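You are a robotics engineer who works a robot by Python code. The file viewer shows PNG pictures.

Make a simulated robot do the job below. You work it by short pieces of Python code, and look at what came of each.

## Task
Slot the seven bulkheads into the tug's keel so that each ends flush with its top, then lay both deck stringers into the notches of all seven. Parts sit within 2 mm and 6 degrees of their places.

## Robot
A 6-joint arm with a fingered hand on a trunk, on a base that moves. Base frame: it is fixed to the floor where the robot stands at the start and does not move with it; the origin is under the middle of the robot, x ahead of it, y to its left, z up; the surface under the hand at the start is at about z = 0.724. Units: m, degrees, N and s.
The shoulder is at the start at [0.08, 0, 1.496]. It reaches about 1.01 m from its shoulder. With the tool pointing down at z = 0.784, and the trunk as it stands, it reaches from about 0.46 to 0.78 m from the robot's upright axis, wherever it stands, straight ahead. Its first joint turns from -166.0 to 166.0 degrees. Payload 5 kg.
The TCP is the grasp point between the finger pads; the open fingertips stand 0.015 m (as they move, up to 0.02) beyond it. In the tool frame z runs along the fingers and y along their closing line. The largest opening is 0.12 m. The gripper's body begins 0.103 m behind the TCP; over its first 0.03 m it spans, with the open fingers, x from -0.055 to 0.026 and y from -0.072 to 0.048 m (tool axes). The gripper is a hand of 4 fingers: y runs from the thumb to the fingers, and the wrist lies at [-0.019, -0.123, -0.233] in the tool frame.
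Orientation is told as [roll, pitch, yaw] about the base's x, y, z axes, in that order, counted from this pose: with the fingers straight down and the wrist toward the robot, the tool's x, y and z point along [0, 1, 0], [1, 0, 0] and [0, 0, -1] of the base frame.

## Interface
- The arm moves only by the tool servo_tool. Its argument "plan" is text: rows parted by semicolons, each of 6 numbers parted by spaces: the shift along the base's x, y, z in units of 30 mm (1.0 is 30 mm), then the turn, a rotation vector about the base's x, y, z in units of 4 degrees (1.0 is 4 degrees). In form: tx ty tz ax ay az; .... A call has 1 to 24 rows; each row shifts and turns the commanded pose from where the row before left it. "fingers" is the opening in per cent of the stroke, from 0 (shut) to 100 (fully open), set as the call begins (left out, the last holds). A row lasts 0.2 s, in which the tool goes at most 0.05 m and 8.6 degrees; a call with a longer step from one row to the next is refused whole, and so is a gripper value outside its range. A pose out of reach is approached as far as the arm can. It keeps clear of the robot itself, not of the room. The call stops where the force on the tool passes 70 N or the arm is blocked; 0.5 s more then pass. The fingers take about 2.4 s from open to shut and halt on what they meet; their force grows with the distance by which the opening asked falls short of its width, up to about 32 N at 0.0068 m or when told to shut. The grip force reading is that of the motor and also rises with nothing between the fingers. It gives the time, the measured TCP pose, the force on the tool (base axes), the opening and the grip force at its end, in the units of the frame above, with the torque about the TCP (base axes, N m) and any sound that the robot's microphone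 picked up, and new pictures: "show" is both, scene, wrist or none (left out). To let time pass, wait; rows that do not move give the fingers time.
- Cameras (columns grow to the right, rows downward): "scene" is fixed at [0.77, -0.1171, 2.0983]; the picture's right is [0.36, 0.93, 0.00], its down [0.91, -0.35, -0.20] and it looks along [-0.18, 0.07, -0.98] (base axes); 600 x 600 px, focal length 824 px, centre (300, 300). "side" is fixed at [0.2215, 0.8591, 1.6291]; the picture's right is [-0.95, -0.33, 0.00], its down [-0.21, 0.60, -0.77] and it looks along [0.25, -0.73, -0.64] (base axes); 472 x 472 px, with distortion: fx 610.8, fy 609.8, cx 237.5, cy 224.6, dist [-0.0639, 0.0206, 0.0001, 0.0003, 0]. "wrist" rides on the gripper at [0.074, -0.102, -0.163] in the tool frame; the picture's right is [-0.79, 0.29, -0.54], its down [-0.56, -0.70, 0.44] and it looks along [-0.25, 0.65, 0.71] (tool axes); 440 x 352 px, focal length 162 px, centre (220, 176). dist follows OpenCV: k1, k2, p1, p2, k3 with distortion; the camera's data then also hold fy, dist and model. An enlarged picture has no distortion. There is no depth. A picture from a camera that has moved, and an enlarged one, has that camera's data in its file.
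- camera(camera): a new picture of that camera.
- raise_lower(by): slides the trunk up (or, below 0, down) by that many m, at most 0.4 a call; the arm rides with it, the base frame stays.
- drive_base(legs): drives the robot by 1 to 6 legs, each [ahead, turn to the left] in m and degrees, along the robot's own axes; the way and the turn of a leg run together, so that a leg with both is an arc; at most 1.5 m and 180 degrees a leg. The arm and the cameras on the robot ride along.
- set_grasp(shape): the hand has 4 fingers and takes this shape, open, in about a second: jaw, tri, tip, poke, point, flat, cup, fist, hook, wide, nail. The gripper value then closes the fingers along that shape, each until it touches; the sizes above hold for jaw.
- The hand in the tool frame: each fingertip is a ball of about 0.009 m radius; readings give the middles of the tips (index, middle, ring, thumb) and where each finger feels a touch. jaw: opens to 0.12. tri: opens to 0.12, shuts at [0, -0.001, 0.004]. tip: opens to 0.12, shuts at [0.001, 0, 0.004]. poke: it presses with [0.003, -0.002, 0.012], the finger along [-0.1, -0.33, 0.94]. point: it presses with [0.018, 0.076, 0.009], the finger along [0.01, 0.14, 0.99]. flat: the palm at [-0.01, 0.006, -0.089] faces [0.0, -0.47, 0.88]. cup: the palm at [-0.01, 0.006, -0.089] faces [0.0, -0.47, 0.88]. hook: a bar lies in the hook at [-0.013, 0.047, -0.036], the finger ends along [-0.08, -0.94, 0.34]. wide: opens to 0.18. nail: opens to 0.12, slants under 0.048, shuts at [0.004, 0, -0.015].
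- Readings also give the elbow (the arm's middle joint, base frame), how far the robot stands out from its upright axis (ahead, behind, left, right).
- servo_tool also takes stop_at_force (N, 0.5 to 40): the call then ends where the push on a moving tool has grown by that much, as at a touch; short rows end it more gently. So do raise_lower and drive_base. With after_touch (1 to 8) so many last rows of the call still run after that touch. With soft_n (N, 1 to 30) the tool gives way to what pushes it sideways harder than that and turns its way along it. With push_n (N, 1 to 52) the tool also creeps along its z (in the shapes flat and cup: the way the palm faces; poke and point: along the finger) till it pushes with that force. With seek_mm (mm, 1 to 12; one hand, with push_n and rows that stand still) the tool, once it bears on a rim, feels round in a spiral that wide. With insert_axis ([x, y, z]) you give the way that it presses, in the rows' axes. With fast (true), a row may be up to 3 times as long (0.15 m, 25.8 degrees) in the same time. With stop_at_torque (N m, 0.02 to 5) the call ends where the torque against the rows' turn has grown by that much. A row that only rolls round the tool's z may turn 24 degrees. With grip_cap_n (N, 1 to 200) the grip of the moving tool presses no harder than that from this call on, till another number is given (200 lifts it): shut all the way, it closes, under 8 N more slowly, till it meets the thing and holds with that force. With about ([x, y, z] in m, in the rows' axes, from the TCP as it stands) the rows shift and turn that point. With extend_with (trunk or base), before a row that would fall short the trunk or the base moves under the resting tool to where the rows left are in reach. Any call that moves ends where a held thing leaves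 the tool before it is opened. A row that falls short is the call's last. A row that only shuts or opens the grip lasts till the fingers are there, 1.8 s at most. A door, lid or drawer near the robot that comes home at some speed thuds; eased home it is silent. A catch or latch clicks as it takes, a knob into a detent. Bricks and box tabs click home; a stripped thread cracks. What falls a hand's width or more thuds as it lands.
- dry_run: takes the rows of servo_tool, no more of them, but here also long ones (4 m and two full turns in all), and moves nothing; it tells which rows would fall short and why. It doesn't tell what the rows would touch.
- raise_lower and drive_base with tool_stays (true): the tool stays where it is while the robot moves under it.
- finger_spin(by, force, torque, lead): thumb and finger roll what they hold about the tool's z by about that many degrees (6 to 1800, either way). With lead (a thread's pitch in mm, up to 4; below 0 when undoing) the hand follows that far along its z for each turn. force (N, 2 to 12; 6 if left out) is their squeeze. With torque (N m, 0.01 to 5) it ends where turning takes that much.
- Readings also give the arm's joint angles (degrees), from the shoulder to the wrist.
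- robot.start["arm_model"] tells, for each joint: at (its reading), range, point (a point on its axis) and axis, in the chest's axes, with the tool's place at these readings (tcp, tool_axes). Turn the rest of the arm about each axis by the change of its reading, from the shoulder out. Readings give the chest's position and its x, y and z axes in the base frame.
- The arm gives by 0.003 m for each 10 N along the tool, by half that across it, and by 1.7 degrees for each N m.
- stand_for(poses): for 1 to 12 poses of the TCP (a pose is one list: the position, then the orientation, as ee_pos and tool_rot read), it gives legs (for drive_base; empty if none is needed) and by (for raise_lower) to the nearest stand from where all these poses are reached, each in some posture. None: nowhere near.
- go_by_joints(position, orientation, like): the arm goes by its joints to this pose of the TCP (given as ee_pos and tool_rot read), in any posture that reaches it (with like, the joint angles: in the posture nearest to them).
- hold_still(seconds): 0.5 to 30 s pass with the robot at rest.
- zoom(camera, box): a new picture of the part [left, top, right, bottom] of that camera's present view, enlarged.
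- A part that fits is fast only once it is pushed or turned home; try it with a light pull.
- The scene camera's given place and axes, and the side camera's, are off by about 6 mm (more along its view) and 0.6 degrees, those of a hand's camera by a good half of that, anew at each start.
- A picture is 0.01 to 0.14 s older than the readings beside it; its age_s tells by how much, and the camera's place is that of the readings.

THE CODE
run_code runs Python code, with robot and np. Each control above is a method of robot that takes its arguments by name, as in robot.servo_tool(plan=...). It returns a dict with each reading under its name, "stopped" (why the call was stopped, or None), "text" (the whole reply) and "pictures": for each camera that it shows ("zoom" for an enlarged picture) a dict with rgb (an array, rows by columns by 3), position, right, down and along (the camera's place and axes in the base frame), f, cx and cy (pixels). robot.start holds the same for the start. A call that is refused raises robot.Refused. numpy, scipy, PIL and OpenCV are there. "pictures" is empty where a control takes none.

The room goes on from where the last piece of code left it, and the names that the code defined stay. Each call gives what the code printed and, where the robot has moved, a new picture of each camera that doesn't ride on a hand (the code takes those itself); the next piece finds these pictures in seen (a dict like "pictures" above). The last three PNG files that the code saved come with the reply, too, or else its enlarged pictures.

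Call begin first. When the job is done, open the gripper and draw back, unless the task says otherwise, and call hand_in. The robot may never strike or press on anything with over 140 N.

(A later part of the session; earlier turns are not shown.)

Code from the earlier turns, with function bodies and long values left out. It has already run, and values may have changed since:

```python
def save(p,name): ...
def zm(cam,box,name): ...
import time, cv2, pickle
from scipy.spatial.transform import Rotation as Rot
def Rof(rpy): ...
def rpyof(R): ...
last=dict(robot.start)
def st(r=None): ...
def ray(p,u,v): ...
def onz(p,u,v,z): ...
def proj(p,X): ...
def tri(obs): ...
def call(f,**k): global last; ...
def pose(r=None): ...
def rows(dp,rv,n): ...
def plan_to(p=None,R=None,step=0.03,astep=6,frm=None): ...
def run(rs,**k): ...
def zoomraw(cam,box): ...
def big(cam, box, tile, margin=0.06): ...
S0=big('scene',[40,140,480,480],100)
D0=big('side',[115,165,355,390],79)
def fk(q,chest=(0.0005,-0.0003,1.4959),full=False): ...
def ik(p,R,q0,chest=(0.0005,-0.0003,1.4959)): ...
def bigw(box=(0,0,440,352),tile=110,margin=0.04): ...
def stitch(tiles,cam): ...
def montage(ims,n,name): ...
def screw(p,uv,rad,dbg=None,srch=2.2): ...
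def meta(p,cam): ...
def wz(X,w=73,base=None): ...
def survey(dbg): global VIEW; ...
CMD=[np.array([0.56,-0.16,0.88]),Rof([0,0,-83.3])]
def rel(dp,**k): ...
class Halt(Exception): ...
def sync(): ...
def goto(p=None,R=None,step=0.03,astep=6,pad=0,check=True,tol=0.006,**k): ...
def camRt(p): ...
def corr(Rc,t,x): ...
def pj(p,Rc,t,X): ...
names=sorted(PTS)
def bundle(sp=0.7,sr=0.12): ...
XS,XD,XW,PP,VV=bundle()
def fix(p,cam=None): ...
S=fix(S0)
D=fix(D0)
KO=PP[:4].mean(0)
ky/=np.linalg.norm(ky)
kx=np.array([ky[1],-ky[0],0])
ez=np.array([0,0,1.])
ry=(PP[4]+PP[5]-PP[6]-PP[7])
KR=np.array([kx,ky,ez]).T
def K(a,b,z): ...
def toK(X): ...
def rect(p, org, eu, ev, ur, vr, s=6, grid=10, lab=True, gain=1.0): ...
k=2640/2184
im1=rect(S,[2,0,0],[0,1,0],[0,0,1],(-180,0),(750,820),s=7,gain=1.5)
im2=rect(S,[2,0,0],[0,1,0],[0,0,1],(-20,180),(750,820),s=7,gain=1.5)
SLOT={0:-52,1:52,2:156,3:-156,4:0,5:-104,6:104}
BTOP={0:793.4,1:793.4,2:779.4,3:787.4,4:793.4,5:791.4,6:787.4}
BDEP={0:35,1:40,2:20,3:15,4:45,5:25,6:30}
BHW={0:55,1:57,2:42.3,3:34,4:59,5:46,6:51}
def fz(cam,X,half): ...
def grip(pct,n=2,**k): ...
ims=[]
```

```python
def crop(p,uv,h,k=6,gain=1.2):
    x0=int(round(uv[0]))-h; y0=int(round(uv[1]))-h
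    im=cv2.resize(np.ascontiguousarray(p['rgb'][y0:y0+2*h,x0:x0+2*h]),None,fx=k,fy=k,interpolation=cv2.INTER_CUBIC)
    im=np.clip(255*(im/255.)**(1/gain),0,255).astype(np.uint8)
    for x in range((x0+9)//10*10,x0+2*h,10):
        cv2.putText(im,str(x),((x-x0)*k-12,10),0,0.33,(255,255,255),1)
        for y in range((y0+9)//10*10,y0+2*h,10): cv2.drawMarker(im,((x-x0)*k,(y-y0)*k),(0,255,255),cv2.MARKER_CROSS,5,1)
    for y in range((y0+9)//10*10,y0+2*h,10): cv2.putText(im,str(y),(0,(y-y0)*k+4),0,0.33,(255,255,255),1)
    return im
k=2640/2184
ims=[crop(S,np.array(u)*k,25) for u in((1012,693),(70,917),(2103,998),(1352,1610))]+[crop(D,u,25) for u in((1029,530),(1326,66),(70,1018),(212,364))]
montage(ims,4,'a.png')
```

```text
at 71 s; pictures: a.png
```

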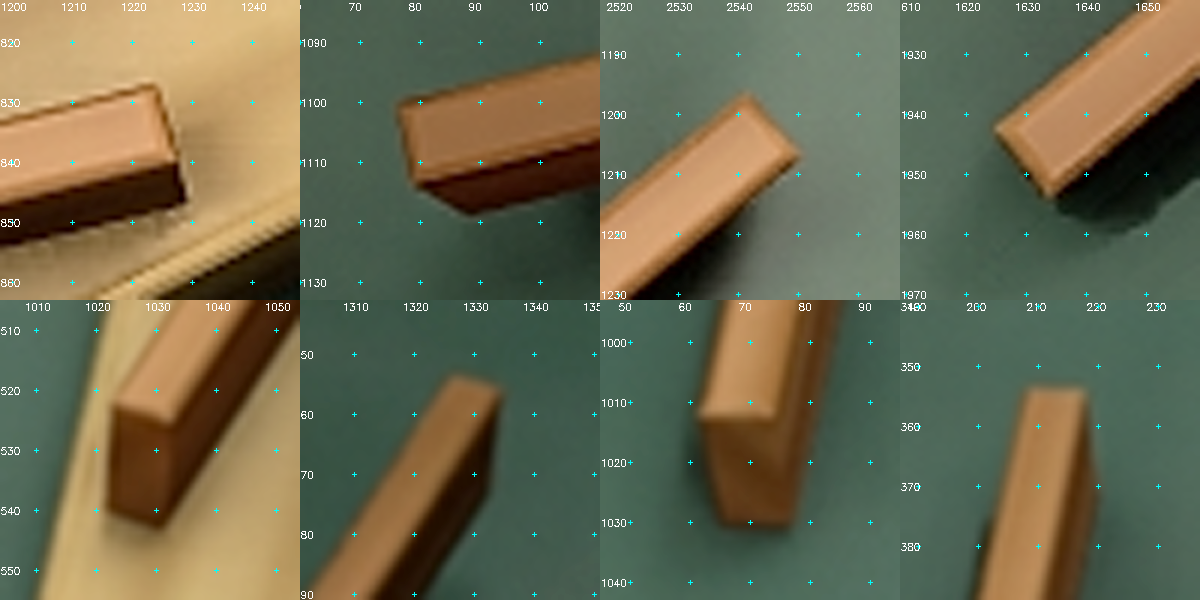

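```python
def T(a,b,n=''):
    X,e=tri([(S,*a),(D,*b)]); print(n,toK(X).round(1),(np.array(e)*1000).round(2)); return toK(X)
a1=T((1227.7,840),(1022.3,522.5),'A +y end top +x'); a2=T((1224.3,826.7),(1032.5,525.3),'A +y end top -x')
a3=T((1229.3,846.5),(1021.7,540.3),'A +y end bottom +x')
a4=T((79,1113.7),(1326.3,53.3),'A -y end top +x'); a5=T((76,1100),(1334.7,56),'A -y top -x')
b1=T((2550,1206.7),(62,1012.3),'B +y top +x'); b2=T((2541.3,1196),(74.3,1012.7),'B +y top -x')
b3=T((1633.7,1954.3),(208,353.5),'B -y top +x'); b4=T((1624.7,1942.3),(217.8,353.8),'B -y top -x')
o,d=ray(D,65.7,1030.3); X=K(*b1); t=np.linalg.lstsq(np.c_[d[:2]],X[:2]-o[:2],rcond=None)[0]; print('B bottom z',(o+d*t)[2])
print(np.linalg.norm(a1-a4),np.linalg.norm(b1-b3))
k=2640/2184
T((1794*k,314*k),(853.5,1213),'keel board top corner'); T((2024*k,829*k),(251,1063),'rack board top corner')
T((1606*k,634*k),(705,888),'rest bar'); 
print(toK(onz(S,1606*k,634*k,0.733)),toK(onz(S,1703*k,750*k,0.733)),toK(onz(S,934*k,981*k,0.733)),toK(onz(S,1029*k,1102*k,0.733)))
sc0=fix(robot.start['pictures']['scene'],'scene'); sd0=fix(robot.start['pictures']['side'],'side')
for n,a,b in (('frigate top +y,+x',(86,395),(287,88.5)),('frig2',(78,374),(290,89))):
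    X,e=tri([(sc0,*a),(sd0,*b)]); print(n,toK(X).round(0),e)
```

```text
A +y end top +x [ 47.1 -65.4 740.3] [0. 0.]
A +y end top -x [ 43.3 -64.5 740.5] [0.01 0.01]
A +y end bottom +x [ 47.  -65.5 731.5] [0.01 0.01]
A -y end top +x [ -33.3 -385.7  740.6] [0.05 0.05]
A -y top -x [ -37.1 -384.8  740.5] [0.12 0.12]
B +y top +x [312.4 215.6 728.6] [0.07 0.07]
B +y top -x [308.5 214.9 728.6] [0. 0.]
B -y top +x [ 373.9 -108.9  728.9] [0.05 0.05]
B -y top -x [ 370.  -109.5  728.9] [0.05 0.05]
B bottom z 0.7197552048787959
330.25030241531744 330.23936205756905
keel board top corner [ 50.2 239.6 729.1] [0.11 0.11]
rack board top corner [247.8 220.  725.3] [0.2 0.2]
rest bar [121.9 124.9 733.2] [0.4 0.4]
[121.43904861 124.78985035 733.        ] [172.9011658  134.50934242 733.        ] [ 121.11624567 -134.88313198  733.        ] [ 172.92007924 -125.18170636  733.        ]
frigate top +y,+x [ 122. -348.  973.] [np.float64(0.022940316365677053), np.float64(0.02294031636567717)]
frig2 [ 104. -341.  980.] [np.float64(0.011704173033536389), np.float64(0.011704173033535976)]
at 71 s; pictures: none, as the robot has not moved
```

```python
YK=np.degrees(np.arctan2(kx[1],kx[0])); RB=Rof([0,0,YK-90])
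for dz in (0,0.03,0.06):
    ch=np.array([0.0005,-0.0003,1.4959+dz]); print('trunk',dz)
    for P in ((-24.5,156,890),(-24.5,104,890),(-24.5,-156,890),(-24.5,-156,800),(190,156,778),(190,-156,785),(190,156,890),(80,156,890)):
        q,e=ik(K(*P),RB,[-10,0,0,90,-35,-90,90],ch); print(P,q.round(0),round(e,3))
```

```text
trunk 0
(-24.5, 156, 890) [ -45.  -11.    0.  114.  -33. -115.  115.] 0.139
(-24.5, 104, 890) [ -37.  -12.    0.  115.  -35. -115.  108.] 0.053
(-24.5, -156, 890) [ 15. -14.   0. 116. -34. -87.  65.] 0.0
(-24.5, -156, 800) [ 15. -13.   0. 100. -35. -74.  74.] 0.0
(190, 156, 778) [-30.  24.   0.  50. -34. -91. 118.] 0.0
(190, -156, 785) [  6.  18.   0.  61. -38. -74.  87.] 0.0
(190, 156, 890) [ -30.   20.    0.   76.  -36. -109.  106.] 0.0
(80, 156, 890) [ -36.    5.    0.   97.  -36. -115.  107.] 0.032
trunk 0.03
(-24.5, 156, 890) [ -45.   -9.    0.  106.  -32. -115.  118.] 0.063
(-24.5, 104, 890) [ -37.  -11.    0.  108.  -34. -114.  111.] 0.0
(-24.5, -156, 890) [ 15. -14.   0. 111. -34. -83.  68.] 0.0
(-24.5, -156, 800) [ 15. -12.   0.  94. -36. -70.  77.] 0.0
(190, 156, 778) [-30.  28.   0.  39. -34. -84. 122.] 0.0
(190, -156, 785) [  6.  20.   0.  53. -39. -69.  91.] 0.0
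(190, 156, 890) [ -30.   20.    0.   70.  -35. -104.  109.] 0.0
(80, 156, 890) [ -36.    6.    0.   91.  -35. -112.  111.] 0.0
trunk 0.06
(-24.5, 156, 890) [ -45.   -7.    0.   99.  -31. -114.  121.] 0.0
(-24.5, 104, 890) [ -37.  -11.    0.  103.  -33. -110.  114.] 0.0
(-24.5, -156, 890) [ 15. -14.   0. 105. -35. -78.  71.] 0.0
(-24.5, -156, 800) [ 15. -11.   0.  88. -38. -66.  80.] 0.0
(190, 156, 778) [-30.  38.   0.  12. -36. -70. 132.] 0.006
(190, -156, 785) [  6.  23.   0.  42. -41. -63.  96.] 0.0
(190, 156, 890) [ -30.   21.    0.   64.  -34. -100.  112.] 0.0
(80, 156, 890) [ -36.    6.    0.   85.  -33. -108.  114.] 0.0
at 71 s; pictures: none, as the robot has not moved
```

```python
call(robot.set_grasp,shape='tip'); grip(6,6)
call(robot.raise_lower,by=0.04); st(); sync()
goto([0.52,0.05,0.93],[0,0,-45]); goto([0.45,-0.05,0.90],RB)
goto(K(0,-26,850)); st(); print(toK(last['ee_pos']))
goto(K(0,-26,838),step=0.005,pad=2); st(); print(toK(last['ee_pos']),last['fingertips'])
r=goto(K(0,-26,820),step=0.001,stop_at_force=2.5); st(); print(toK(last['ee_pos'])); print(r['text'])
p=wz(K(0,-26,815),90); save(p,'a.png')
save(fz('scene',K(0,-26,815),50),'b.png')
```

```text
t 76.0 pos [0.5391, 0.1797, 0.9603] rot [-0.1, 0.2, -17.6] F [0.4, 0.0, 0.4] M [0.0, 0.01, 0.03] w 0.0065 gf 0.0 stop None
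t 80.3 pos [0.3958, -0.0615, 0.8512] rot [0.3, -0.3, -83.1] F [0.9, -0.6, 0.8] M [0.02, 0.03, 0.03] w 0.0065 gf 0.1 stop None
[ 7.97304713e-01 -2.55312874e+01  8.51200000e+02]
t 81.4 pos [0.3962, -0.0634, 0.838] rot [0.1, -0.4, -83.1] F [0.1, 0.5, 0.3] M [0.01, 0.02, 0.02] w 0.0065 gf 0.1 stop None
[  0.97235979 -27.46502883 838.        ] [[0.002, 0.0128, 0.0048], [-0.0126, -0.004, -0.0559], [-0.0328, -0.0095, -0.0648], [0.0004, -0.0146, 0.0047]]
STOPPED stopped in row 16: the force on the tool changed by as much as was asked; the commanded pose now lies on the row's line, as far along as the tool got
t 85.1 pos [0.3957, -0.0616, 0.8276] rot [0.2, -0.3, -83.1] F [-0.4, -0.1, 1.5] M [0.01, -0.01, -0.02] w 0.0066 gf 0.0 stop stopped in row 16: the force on the tool changed by as much as was asked; the commanded pose now lies on the row's line, as far along as the tool got
[ 6.86296157e-01 -2.56189065e+01  8.27600000e+02]
clock: 85.1
ee_pos: [0.3957, -0.0616, 0.8276]
tool_rot: [0.2, -0.3, -83.1]
force: [-0.4, -0.1, 1.5]
moment: [0.01, -0.01, -0.02]
grip_width: 0.0066
gripper_force: 0.0
shape: tip
fingertips: [[0.002, 0.0128, 0.0048], [-0.0126, -0.004, -0.0559], [-0.0328, -0.0095, -0.0648], [0.0004, -0.0146, 0.0047]]
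touch: [-, -, -, [0.0016, -0.017, 0.0153]]
joint angles: [-11.8, -12.1, 0.0, 96.8, -37.2, -88.6, 97.3]
elbow: [0.0335, -0.0126, 1.1329]
joints allow a turn about the tool's z of: [60.0, -10.0]
trunk travel left (down, up): [-0.815, 0.025]
robot x, y, heading: [-0.0016, -0.0013, -0.1]
stands out: [0.471, 0.296, 0.338, 0.338]
chest position: [-0.0001, 0.0007, 1.5362]
chest axes: [[1.0, 0.0, 0.0001], [0.0, 1.0, 0.0], [-0.0001, 0.0, 1.0]]
stopped in row 16: the force on the tool changed by as much as was asked; the commanded pose now lies on the row's line, as far along as the tool got
at 85 s; pictures: scene, side, a.png, b.png
```

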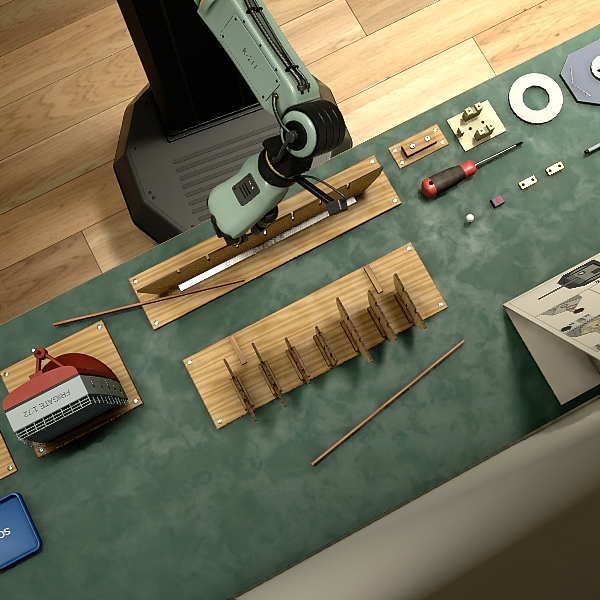

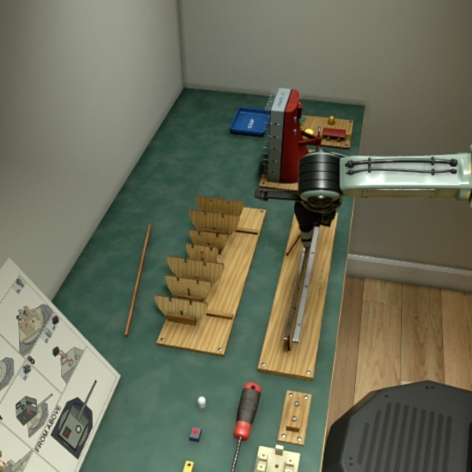

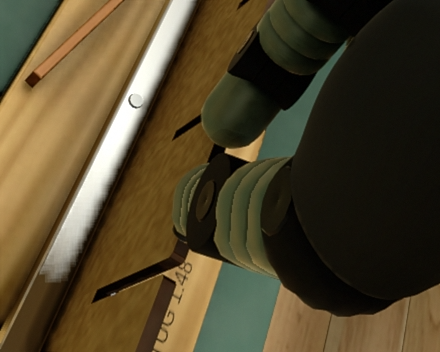

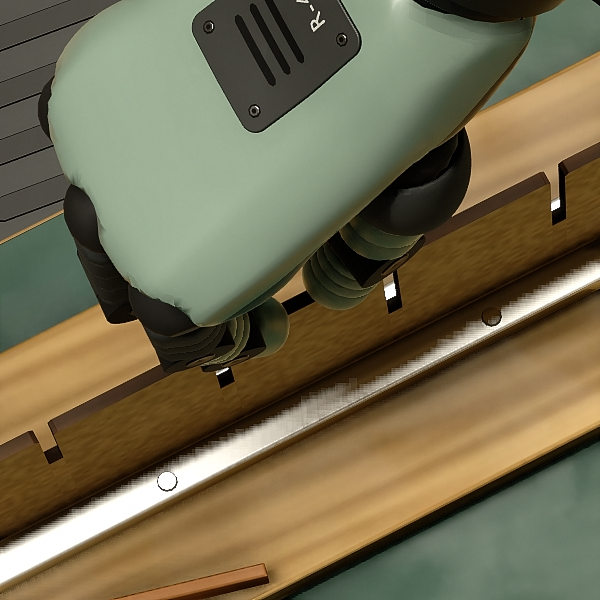

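```python
rel([0,0,0.05],step=0.015)
call(robot.set_grasp,shape='tri'); grip(17,9)
def perr(P): return (toK(last['ee_pos'])-np.array(P)).round(1)
def rerr(R=None): return Rot.from_matrix(KR.T@Rof(last['tool_rot'])@(RB if R is None else R).T@KR).as_rotvec(degrees=True).round(2)
goto(K(189,-156,870),RB); 
P=(189,-156,815); goto(K(*P),step=0.015,pad=2); st(); print(perr(P),rerr(),last['fingertips'])
for i in range(3):
    r=call(robot.hold_still,seconds=0.5); print(perr(P),rerr())
p=wz(K(205,-156,790),130); save(p,'a.png')
save(fz('scene',K(205,-156,790),50),'b.png')
```

```text
t 94.5 pos [0.5977, -0.1696, 0.8131] rot [-0.1, 0.1, -83.6] F [-0.2, -0.2, -0.3] M [0.01, 0.0, -0.03] w 0.0193 gf 0.0 stop None
[-0.3 -0.5 -1.9] [ 0.1   0.1  -0.32] [[0.012, 0.0191, 0.0051], [-0.0119, 0.0185, 0.0037], [-0.0336, -0.0074, -0.0647], [0.0002, -0.0218, 0.0047]]
[-0.3 -0.5 -1.8] [ 0.1   0.1  -0.32]
[-0.3 -0.5 -1.8] [ 0.1   0.2  -0.32]
[-0.3 -0.5 -1.8] [ 0.1   0.2  -0.32]
at 96 s; pictures: scene, side, a.png, b.png
```

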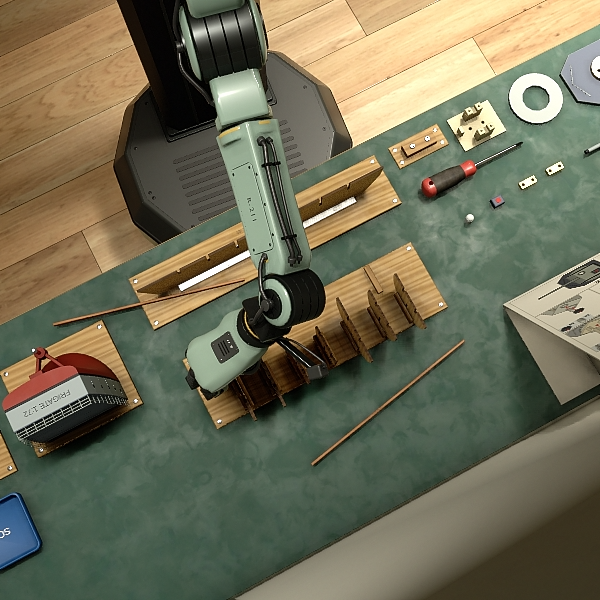

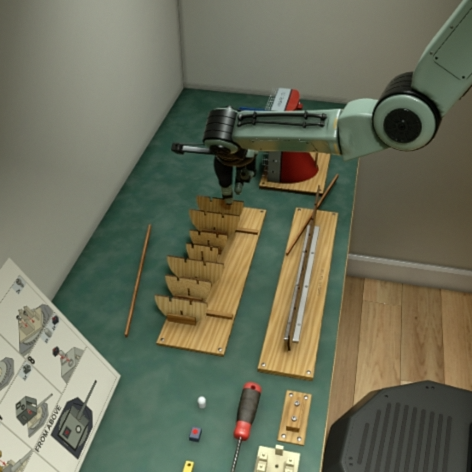

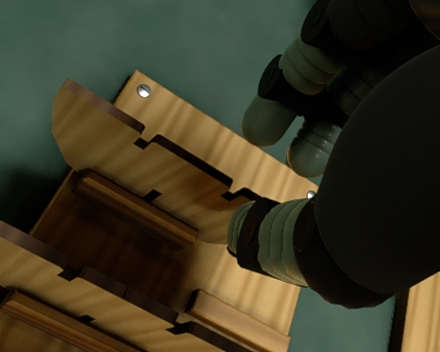

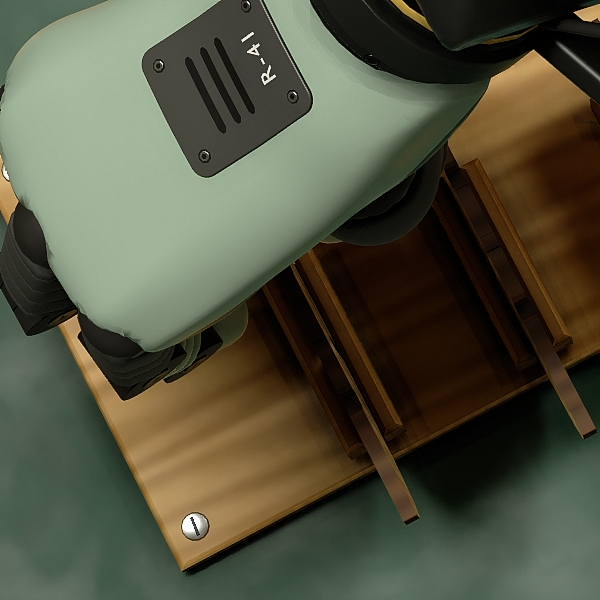

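```python
def nudge(P,R=None,gain=1.0,**k):
    # shift the command by what the reading lacks
    d=K(*P)-np.array(last['ee_pos']); Rn=None
    if R is not None: Rn=Rot.from_rotvec(gain*Rot.from_matrix(R@Rof(last['tool_rot']).T).as_rotvec()).as_matrix()@CMD[1]
    return goto(CMD[0]+gain*d,Rn,check=False,**k)
def tips(): return (np.array(last['fingertips'])*1000).round(1).tolist()
P=(189,-156.8,785.5)
nudge((189,-156.8,805),RB,step=0.005,pad=1); print(perr((189,-156.8,805)),rerr())
nudge(P,step=0.004,stop_at_force=4,pad=2); st(); print(perr(P),rerr())
r=grip(0,10,grip_cap_n=15); st(); print(perr(P),rerr(),tips(),r.get('touch'))
p=wz(K(205,-156,780),130); save(p,'a.png')
save(fz('scene',K(215,-156,790),50),'b.png')
```

```text
[-1.   0.5  0. ] [0.2  0.2  0.18]
t 98.6 pos [0.5988, -0.1707, 0.7852] rot [-0.1, 0.2, -83.1] F [0.6, 1.1, -0.4] M [0.0, 0.0, 0.02] w 0.0193 gf 0.1 stop None
[ 0.6 -0.9 -0.3] [0.2  0.1  0.18]
t 101.4 pos [0.5989, -0.1705, 0.785] rot [-0.1, 0.2, -83.1] F [-0.4, 1.3, -0.3] M [-0.02, -0.02, -0.04] w 0.0 gf 14.9 stop None
[ 0.8 -0.7 -0.5] [0.2  0.1  0.18] [[11.7, 7.9, 5.3], [-10.7, 8.9, 4.0], [-32.3, -4.9, -77.9], [-0.9, -8.9, 3.7]] [[0.0128, 0.0021, 0.0048], [-0.0115, 0.0028, 0.0037], None, [-0.0002, -0.0022, 0.0043]]
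at 101 s; pictures: scene, side, a.png, b.png
```

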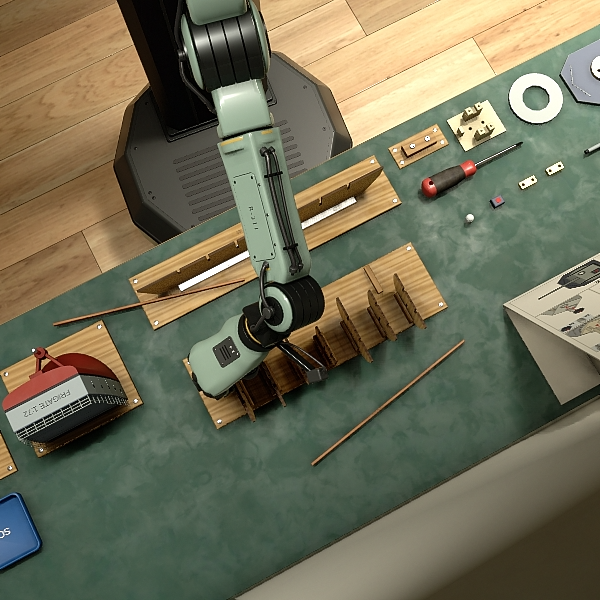

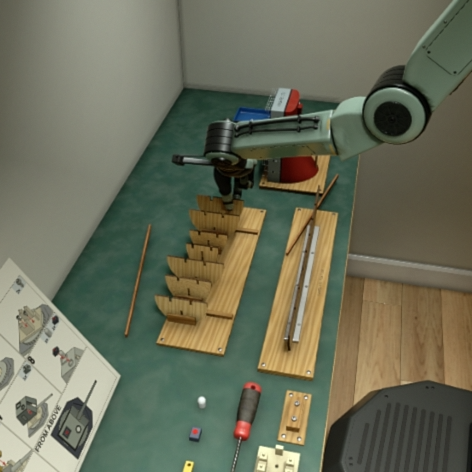

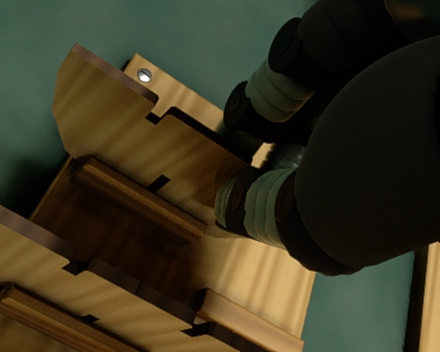

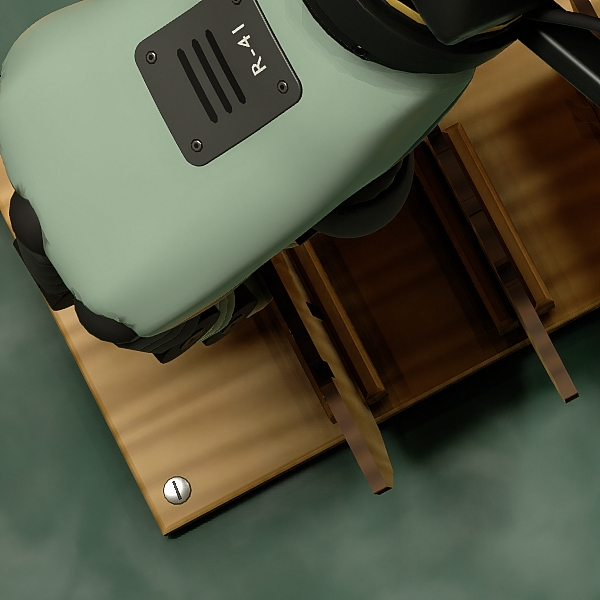

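```python
r=rel([0,0,0.022],step=0.003,stop_at_force=6); st()
if not r['stopped']:
    r=rel([0,0,0.065],step=0.015); st(); print(r.get('touch'))
    goto(K(90,-100,880),step=0.02,pad=2); st(); print(last.get('touch'))
    Wp=fix(bigw((90,110,270,310),tile=90)); save(Wp,'a.png'); print(Wp['rgb'].shape)
    Sp=fz('scene',K(116,-100,860),50); save(Sp,'b.png')
    Dp=fz('side',K(116,-100,860),40); save(Dp,'c.png')
```

```text
t 103.5 pos [0.5992, -0.1718, 0.8078] rot [-0.2, 0.2, -83.1] F [-0.3, 0.6, 1.4] M [0.02, 0.0, 0.0] w 0.0 gf 15.2 stop None
t 105.0 pos [0.6013, -0.1713, 0.8739] rot [0.0, 0.0, -83.2] F [0.6, -0.7, 0.3] M [0.0, 0.02, -0.01] w 0.0 gf 15.1 stop None
[[0.0111, 0.0021, 0.0041], [-0.0115, 0.0023, 0.004], None, [-0.0005, -0.002, 0.0045]]
t 106.9 pos [0.4929, -0.1265, 0.8783] rot [0.0, 0.0, -83.2] F [0.4, -0.7, -0.2] M [-0.01, 0.02, 0.02] w 0.0 gf 14.7 stop None
[[0.0111, 0.0022, 0.0041], [-0.0123, 0.0027, 0.0037], None, [-0.0008, -0.0013, 0.0039]]
(978, 880, 3)
at 107 s; pictures: scene, side, a.png, b.png, c.png
```

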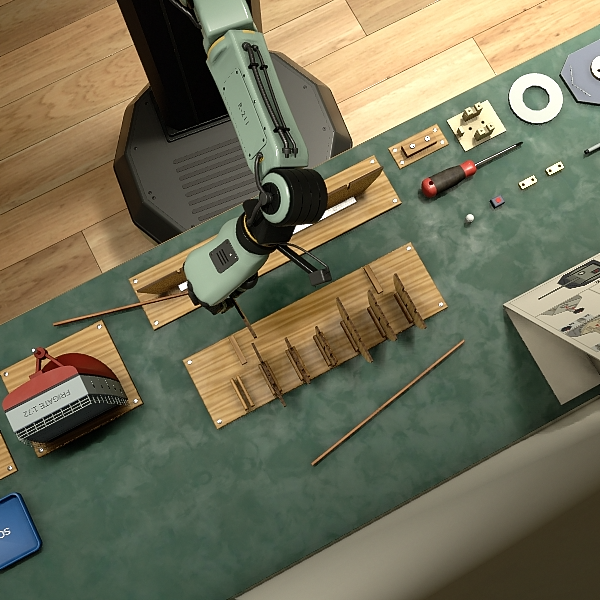

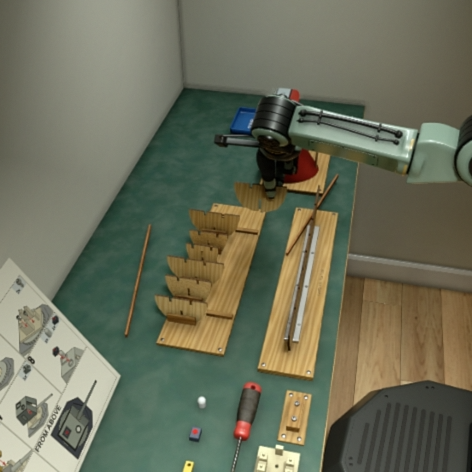

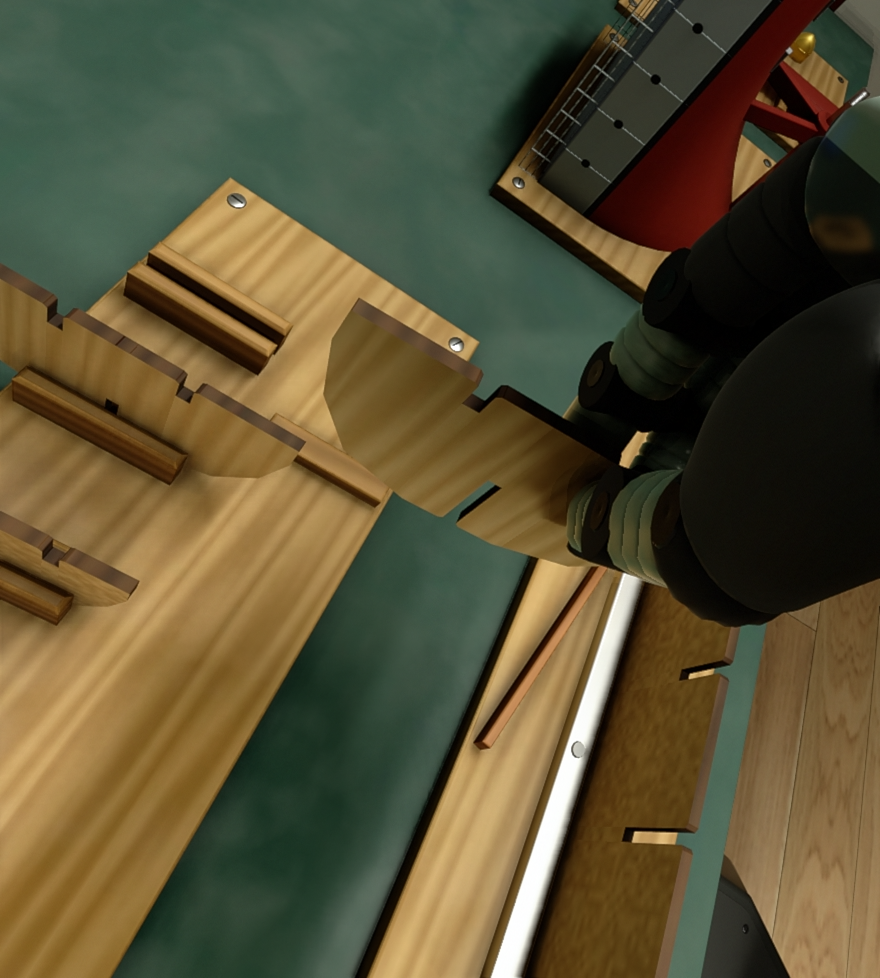

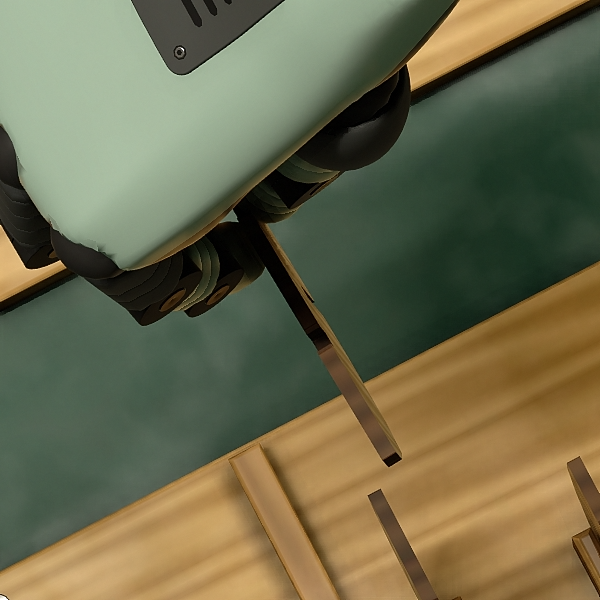

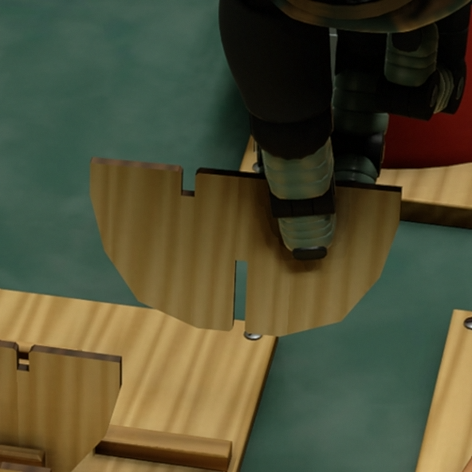

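```python
from scipy.ndimage import map_coordinates
from scipy.optimize import minimize
SH=np.array([0.22,0.63,0.88,0.90,0.55,0.2]); ZB=727.4
def outline(i,sh=None):
    a1,a2,b2,a3,b3,b4=SH if sh is None else sh
    W=BHW[i];H=BTOP[i]-ZB;d=BDEP[i];c=1.3
    h=[(2.2,-d),(2.2,-H+c),(2.2+c,-H),(a1*W,-H),(a2*W,-H*b2),(a3*W,-H*b3),(W,-H*b4),(W,0),(22.2+c,0),(22.2,-c),(22.2,-10),(17.8,-10),(17.8,-c),(17.8-c,0)]
    return np.array(h+[(-x,z) for x,z in h[::-1]])   # counter-clockwise seen with x right, z up
def prism_samples(poly,th,campos,ds=1.5,cross=True):
    # points+tangents of the visible edges of a prism in x,z, thickness th along y; campos in part frame
    P=[];Tn=[];n=len(poly); vis=[]
    for j in range(n):
        a,b=poly[j],poly[(j+1)%n]; t=b-a; L=np.linalg.norm(t); t=t/L; nr=np.array([t[1],-t[0]])
        sv=(campos[[0,2]]-(a+b)/2)@nr>0; vis.append(sv)
        if L<2.5: continue
        m=max(2,int(L/ds)); s=np.linspace(0.6,L-0.6,m)
        for sg in (1,-1):
            if sv or sg*campos[1]>th/2:
                P.append(np.c_[a[0]+s*t[0],np.full(m,sg*th/2),a[1]+s*t[1]]); Tn.append(np.tile([t[0],0,t[1]],(m,1)))
    if cross:
        for j in range(n):
            t0=poly[j]-poly[j-1]; t1=poly[(j+1)%n]-poly[j]
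            if (vis[j] or vis[j-1]) and abs(t0@t1)<0.3*np.linalg.norm(t0)*np.linalg.norm(t1):
                s=np.linspace(-th/2+.6,th/2-.6,4); P.append(np.c_[np.full(4,poly[j][0]),s,np.full(4,poly[j][1])]); Tn.append(np.tile([0,1,0],(4,1)))
    return np.concatenate(P),np.concatenate(Tn)
def grads(p,sig):
    key=('g',round(sig,2))
    if key not in p:
        im=np.sqrt(np.asarray(p['rgb']).astype(np.float32)+8)
        b=cv2.GaussianBlur(im,(0,0),sig); p[key]=np.concatenate([cv2.Sobel(b,cv2.CV_32F,1,0),cv2.Sobel(b,cv2.CV_32F,0,1)],2)*(np.hypot(sig,1)/8)
    return p[key]
def samp(G,uv):
    u=np.clip(uv[:,0]-.5,0,G.shape[1]-1.001); v=np.clip(uv[:,1]-.5,0,G.shape[0]-1.001); i=v.astype(int); j=u.astype(int); a=(v-i)[:,None]; b=(u-j)[:,None]
    ok=(uv[:,0]>2)&(uv[:,1]>2)&(uv[:,0]<G.shape[1]-2)&(uv[:,1]<G.shape[0]-2)
    return ((G[i,j]*(1-b)+G[i,j+1]*b)*(1-a)+(G[i+1,j]*(1-b)+G[i+1,j+1]*b)*a)*ok[:,None]
def K2B(P): return KO+np.asarray(P)@KR.T/1000
def escore(p,Pk,Tk,sig,off=0):
    uv=proj(p,K2B(Pk-off)); t=proj(p,K2B(Pk-off+Tk*0.5))-uv; L=np.linalg.norm(t,axis=1); t/=L[:,None]+1e-9
    g=samp(grads(p,sig),uv); e=np.linalg.norm(g[:,:3]*t[:,1:2]-g[:,3:]*t[:,0:1],axis=1)
    return np.sum(np.log1p((e/0.25)**2))
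def Rv(v): return Rot.from_rotvec(np.radians(v)).as_matrix()
def pxmm(p,Pk): return p['f']/((K2B(Pk)-p['position'])@p['along'])/1000
def bsamples(i,x,p,sh=None,held=True):
    R=Rv(x[3:6]); cp=(toK(p['position'])-x[:3])@R
    P,Tn=prism_samples(outline(i,sh),4.0,cp)
    if held:
        m={'wrist':(P[:,0]>-8)|((P[:,2]<-48)&(P[:,0]>-22)),'scene':P[:,0]>5,'side':(P[:,0]>GX+16)|(P[:,2]<-36)|((P[:,0]<GX-16)&(P[:,2]<-3))}[p['cam']]
        P,Tn=P[m],Tn[m]
    return P,Tn
GX=-26
def cem(f,x0,sd,it=12,n=60,seed=0):
    rs=np.random.RandomState(seed); m=np.array(x0,float); C=np.diag(np.array(sd,float)**2)
    for k in range(it):
        X=rs.multivariate_normal(m,C,n); X[0]=m; s=np.array([f(x) for x in X]); E=X[np.argsort(s)[:n//5]]
        d=E-m; C=0.5*C+0.5*d.T@d/len(E); m=E.mean(0)
    return m
def fitb(i,x0,pics,sd=(1.5,1.5,1.5,1.5,1,1),sh=None,held=True):
    x=np.r_[x0[:6],0,0,0].astype(float)
    for lev,(smm,k) in enumerate(((0.9,1),(0.45,0.35),(0.22,0.12))):
        SS=[(p,*bsamples(i,x,p,sh,held),max(0.7,round(smm*pxmm(p,x[:3]),1))) for p in pics]
        def f(x):
            R=Rv(x[3:6]); s=0
            for p,P,Tn,sg in SS: s-=escore(p,P@R.T+x[:3],Tn@R.T,sg,x[6:9] if p['cam']=='wrist' else 0)
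            return s+3*np.sum((x[6:9]/0.7)**2)
        x=cem(f,x,np.r_[sd,.6,.6,.6]*k,it=14,n=70)
    x=minimize(f,x,method='Powell',options=dict(xtol=1e-2,ftol=1e-5)).x
    return x,-f(x)
def overlay(p,Pk,off=0,pad=25,size=420,gain=1.4,col=(0,255,255)):
    uv=proj(p,K2B(Pk-off)); H,W=p['rgb'].shape[:2]
    c=(uv.min(0)+uv.max(0))/2; h=(uv.max(0)-uv.min(0)).max()/2+pad; s=size/(2*h)
    M=np.array([[s,0,-(c[0]-h)*s+0.5*s-.5],[0,s,-(c[1]-h)*s+.5*s-.5]]); im=cv2.warpAffine(np.asarray(p['rgb']),M,(size,size),flags=cv2.INTER_CUBIC)
    im=np.clip(255*(im/255.)**(1/gain),0,255).astype(np.uint8)
    for u,v in (uv-c+h)*s-.5: cv2.circle(im,(int(round(u*16)),int(round(v*16))),10,col,-1,cv2.LINE_AA,4)
    return im
def showb(i,x,pics,name='a.png',held=True,size=420):
    R=Rv(x[3:6]); montage([overlay(p,bsamples(i,x,p,None,held)[0]@R.T+x[:3],x[6:9] if p['cam']=='wrist' else 0,size=size) for p in pics],3,name)
tk=toK(last['ee_pos']); x0=np.r_[tk+[25.3,0,8],2,0,0]; t0=time.time()
x,s=fitb(0,x0,[Wp,Sp,Dp]); print(x.round(2),s,(x[:3]-tk).round(2),time.time()-t0)
def fs(sh):
    R=Rv(x[3:6]); s=0
    for p in (Wp,Dp):
        P,Tn=bsamples(0,x,p,sh); s-=escore(p,P@R.T+x[:3],Tn@R.T,1.0,x[6:9] if p['cam']=='wrist' else 0)/len(P)
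    return s
print(fs(SH)); sh=cem(fs,SH,[.03]*6,it=15); print(sh.round(3),fs(sh))
showb(0,x,[Wp,Sp,Dp],size=500)
```

```text
[ 1.1209e+02 -1.0140e+02  8.8590e+02  3.9200e+00 -6.2000e-01  3.4200e+00
 -6.8000e-01 -3.7000e-01 -8.0000e-02] 2404.121241923724 [22.46  0.04  7.6 ] 7.140746593475342
-6.6898472231740325
[0.262 0.665 0.859 0.896 0.553 0.206] -6.861639792678293
at 107 s; pictures: a.png
```

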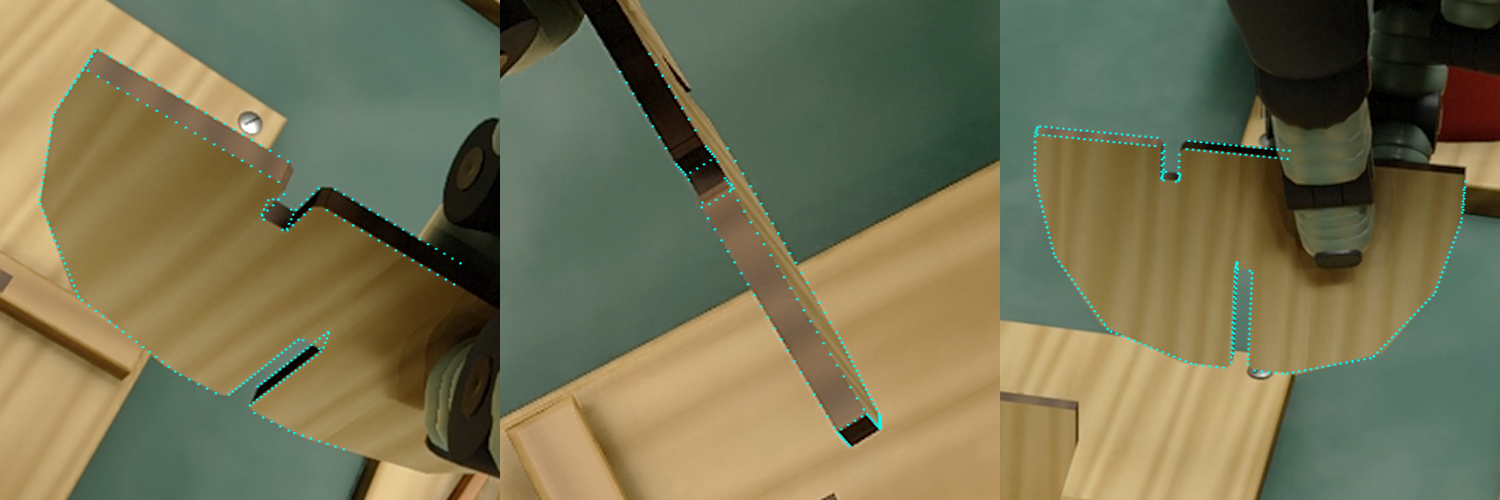

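```python
np.set_printoptions(suppress=True,linewidth=160)
SH=np.array([0.27,0.665,0.859,0.896,0.553,0.206])
def snap(c,side=True):
    ps=[fix(wz(K(c[0]+10,c[1],c[2]-28),100)),fz('scene',K(c[0]+20,c[1],c[2]-20),50)]
    if side: ps.append(fz('side',K(c[0],c[1],c[2]-30),40))
    return ps
def toolK(): return toK(last['ee_pos']),KR.T@Rof(last['tool_rot'])
def inhand(x):
    t,R=toolK(); return (x[:3]-t-x[6:9])@R, R.T@Rv(x[3:6])
def predict(h):
    t,R=toolK(); return np.r_[t+R@h[0],Rot.from_matrix(R@h[1]).as_rotvec(degrees=True)]
x,s=fitb(0,x,[Wp,Sp,Dp],sd=[.5]*6); print(x.round(2),s); HND=inhand(x); print(HND[0].round(2))
call(robot.hold_still,seconds=5)
ps=snap(x); x,s=fitb(0,x,ps,sd=[.7]*6); print(x.round(2),s); HND=inhand(x); print(HND[0].round(2))
def place(x,target,gain=1.0,rot=True,**k):
    # move the hand so that the held part, now at pose x, comes to target (square to the keel)
    dR=Rv(-x[3:6]*gain) if rot else np.eye(3); t,_=toolK()
    tn=np.array(target)+dR@(t-x[:3])
    return goto(CMD[0]+KR@(tn-t)/1000,KR@dR@KR.T@CMD[1],**k)
place(x,(0,-52,811.3+66+12),step=0.02,pad=2); st()
x0=predict(HND); print(x0.round(2))
ps=snap(x0); x,s=fitb(0,x0,ps,sd=[.8]*6); print(x.round(2),s,inhand(x)[0].round(2)); showb(0,x,ps)
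```

```text
[ 112.12 -101.38  886.01    3.83   -0.47    3.41   -0.67   -0.29    0.05] 2500.36022135757
[23.16 -0.32 -7.66]
[ 112.43 -101.44  886.04    3.69   -0.38    3.29   -0.45   -0.47   -0.  ] 2506.638101603995
[23.45 -0.42 -7.54]
t 113.9 pos [0.3762, -0.0897, 0.8824] rot [-0.1, -3.5, -86.6] F [-0.2, -0.8, -1.6] M [0.02, 0.04, 0.06] w 0.0 gf 15.3 stop None
[  1.51 -51.73 889.86   0.19  -0.2   -0.11]
[  2.3  -51.99 890.79   0.08   0.05  -0.02   0.95   0.33  -0.38] 2617.4981737446265 [23.32  0.26 -8.81]
at 114 s; pictures: scene, side, a.png
```

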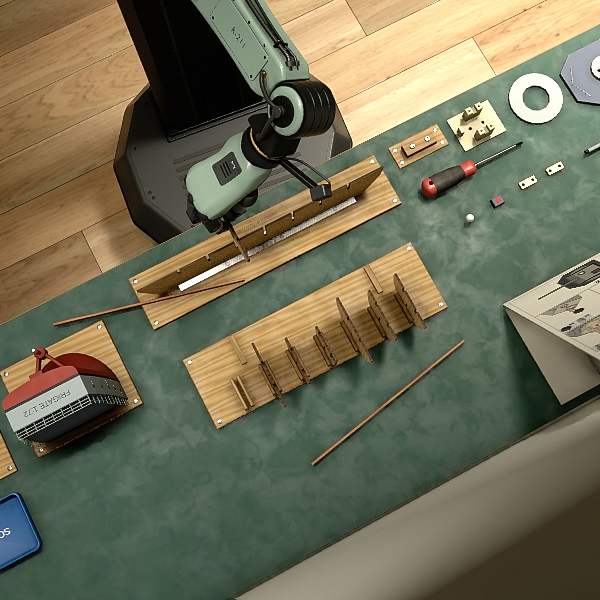

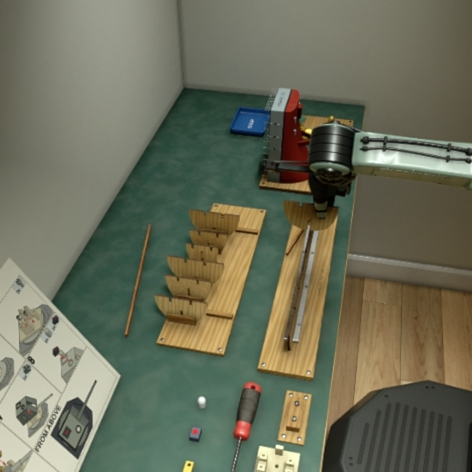

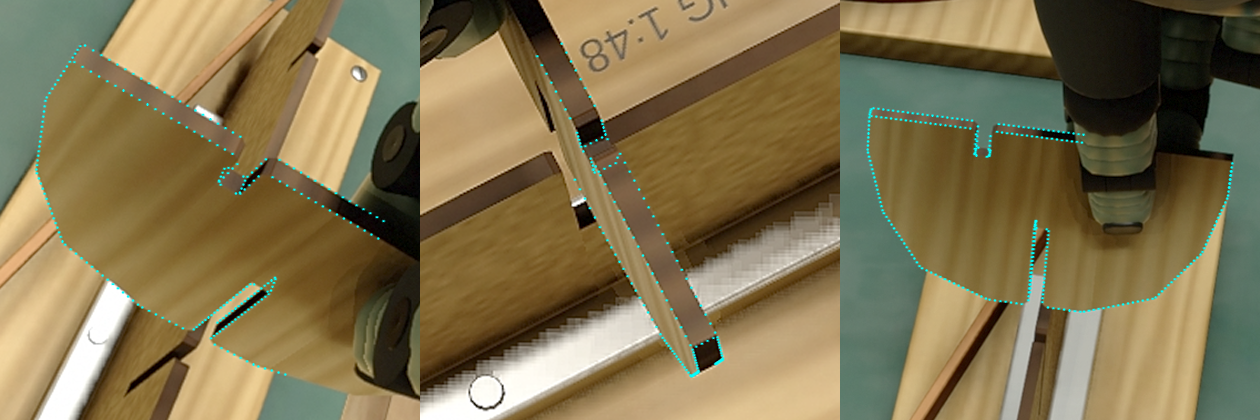

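```python
KD={-156:15,-104:25,-52:35,0:45,52:40,104:30,156:20}
def keel_samples(p,x=np.zeros(3)):
    h=[(-229.7,0)]
    for y,d in sorted(KD.items()): h+=[(y-3.5,0),(y-2.2,-1.3),(y-2.2,-d),(y+2.2,-d),(y+2.2,-1.3),(y+3.5,0)]
    h+=[(222,0),(222,-70),(-229.7,-70)]; poly=np.array(h[::-1],float)
    Rk=np.array([[0,-1,0],[1,0,0],[0,0,1.]]); o=np.array([0,0,811.3])
    P,Tn=prism_samples(poly,4,(toK(p['position'])-o)@Rk,ds=1.5); m=(P[:,2]>-50)&(np.abs(P[:,0])<215)
    if p['cam']=='side': m&=P[:,2]>-0.1
    return P[m]@Rk.T+o,Tn[m]@Rk.T
KS=[(p,*keel_samples(p)) for p in (S,D)]
def fk_(x): 
    R=Rv([x[3],0,x[4]]); o=np.array([0,0,811.3]); return -sum(escore(p,(P-o)@R.T+o+x[:3],Tn@R.T,0.9) for p,P,Tn in KS)
xk=cem(fk_,np.zeros(5),[.3,.3,.5,.05,.05],it=15,n=50); print('keel offset',xk.round(2))
KT=811.3+xk[2]; KX=xk[0]; KY=xk[1]
def look(i,sd=.7,side=True):
    global x,ps,HND
    x0=predict(HND); ps=snap(x0,side); x,s=fitb(i,x0,ps,sd=[sd]*6); print('pose',x.round(2),int(s),'in hand',inhand(x)[0].round(1),'F',last['force'],last['stopped']); return x
HND=inhand(x)
for zt in (880,862,850):
    place(x,(KX,-52+KY,zt),step=0.003,stop_at_force=4,pad=2,check=False); look(0)
    if last['stopped']: break
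showb(0,x,ps)
```

```text
keel offset [-0.07  0.01 -0.28  0.04 -0.01]
pose [ -1.   -51.66 880.21   0.12   0.08  -0.01   0.32   1.08  -0.97] 2583 in hand [22.9  1.8 -8.8] F [0.2, 0.1, 0.5] None
pose [ -0.2  -50.64 861.7   -1.3   -0.81  -0.35   0.12  -0.77   0.22] 2600 in hand [24.8  0.2 -8.6] F [-0.9, -1.0, -0.8] None
pose [ -0.05 -52.8  850.09   0.76   0.2    0.5   -0.82  -0.37   0.22] 2304 in hand [24.4 -0.1 -7.7] F [-0.8, -0.3, 0.2] None
at 119 s; pictures: scene, side, a.png
```

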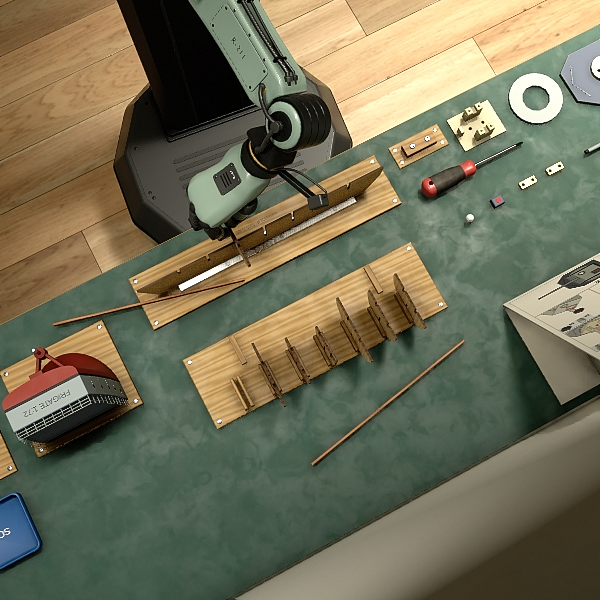

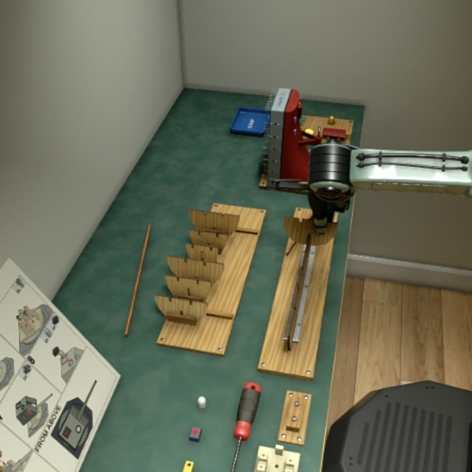

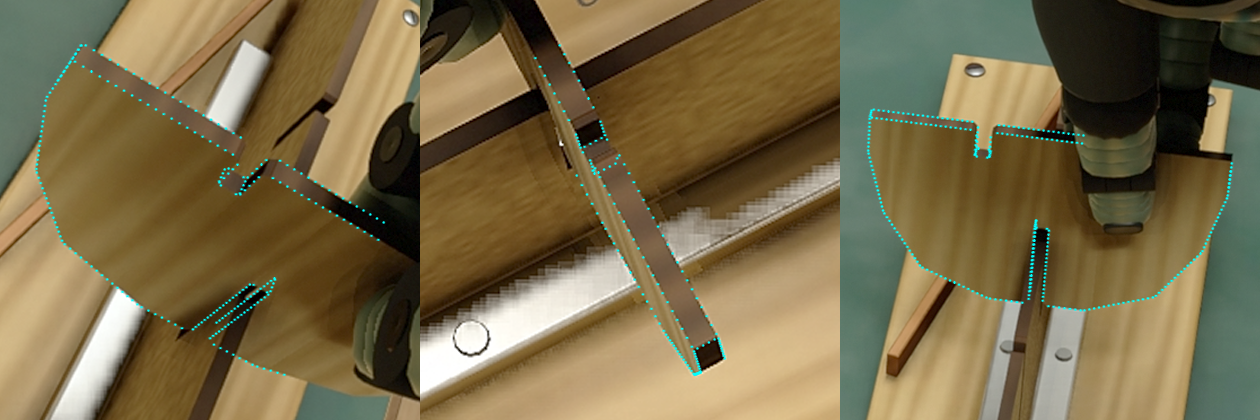

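```python
def lower(i,zt,g=0.5,f=5,**k):
    tgt=np.array([KX,SLOT[i]+KY,zt]); tgt[:2]=x[:2]+g*(tgt[:2]-x[:2])
    place(x,tgt,gain=g,step=0.002,stop_at_force=f,pad=2,check=False,**k); return look(i)
for zt in (838,824):
    lower(0,zt)
    if last['stopped']: break
print(last.get('touch')); showb(0,x,ps)
```

```text
pose [  0.35 -52.44 838.67   0.74   0.22   0.01  -0.12  -0.27   0.16] 2179 in hand [24.3 -0.3 -7.2] F [0.4, -0.1, 0.4] None
pose [  0.53 -51.85 824.54  -0.     0.64  -0.47   0.29  -0.2   -0.59] 2054 in hand [23.5  0.5 -8.3] F [-0.8, -0.4, -0.8] None
[[0.0123, 0.0012, 0.0041], [-0.0107, 0.0032, 0.0045], None, [0.0014, -0.0021, 0.0032]]
at 123 s; pictures: scene, side, a.png
```

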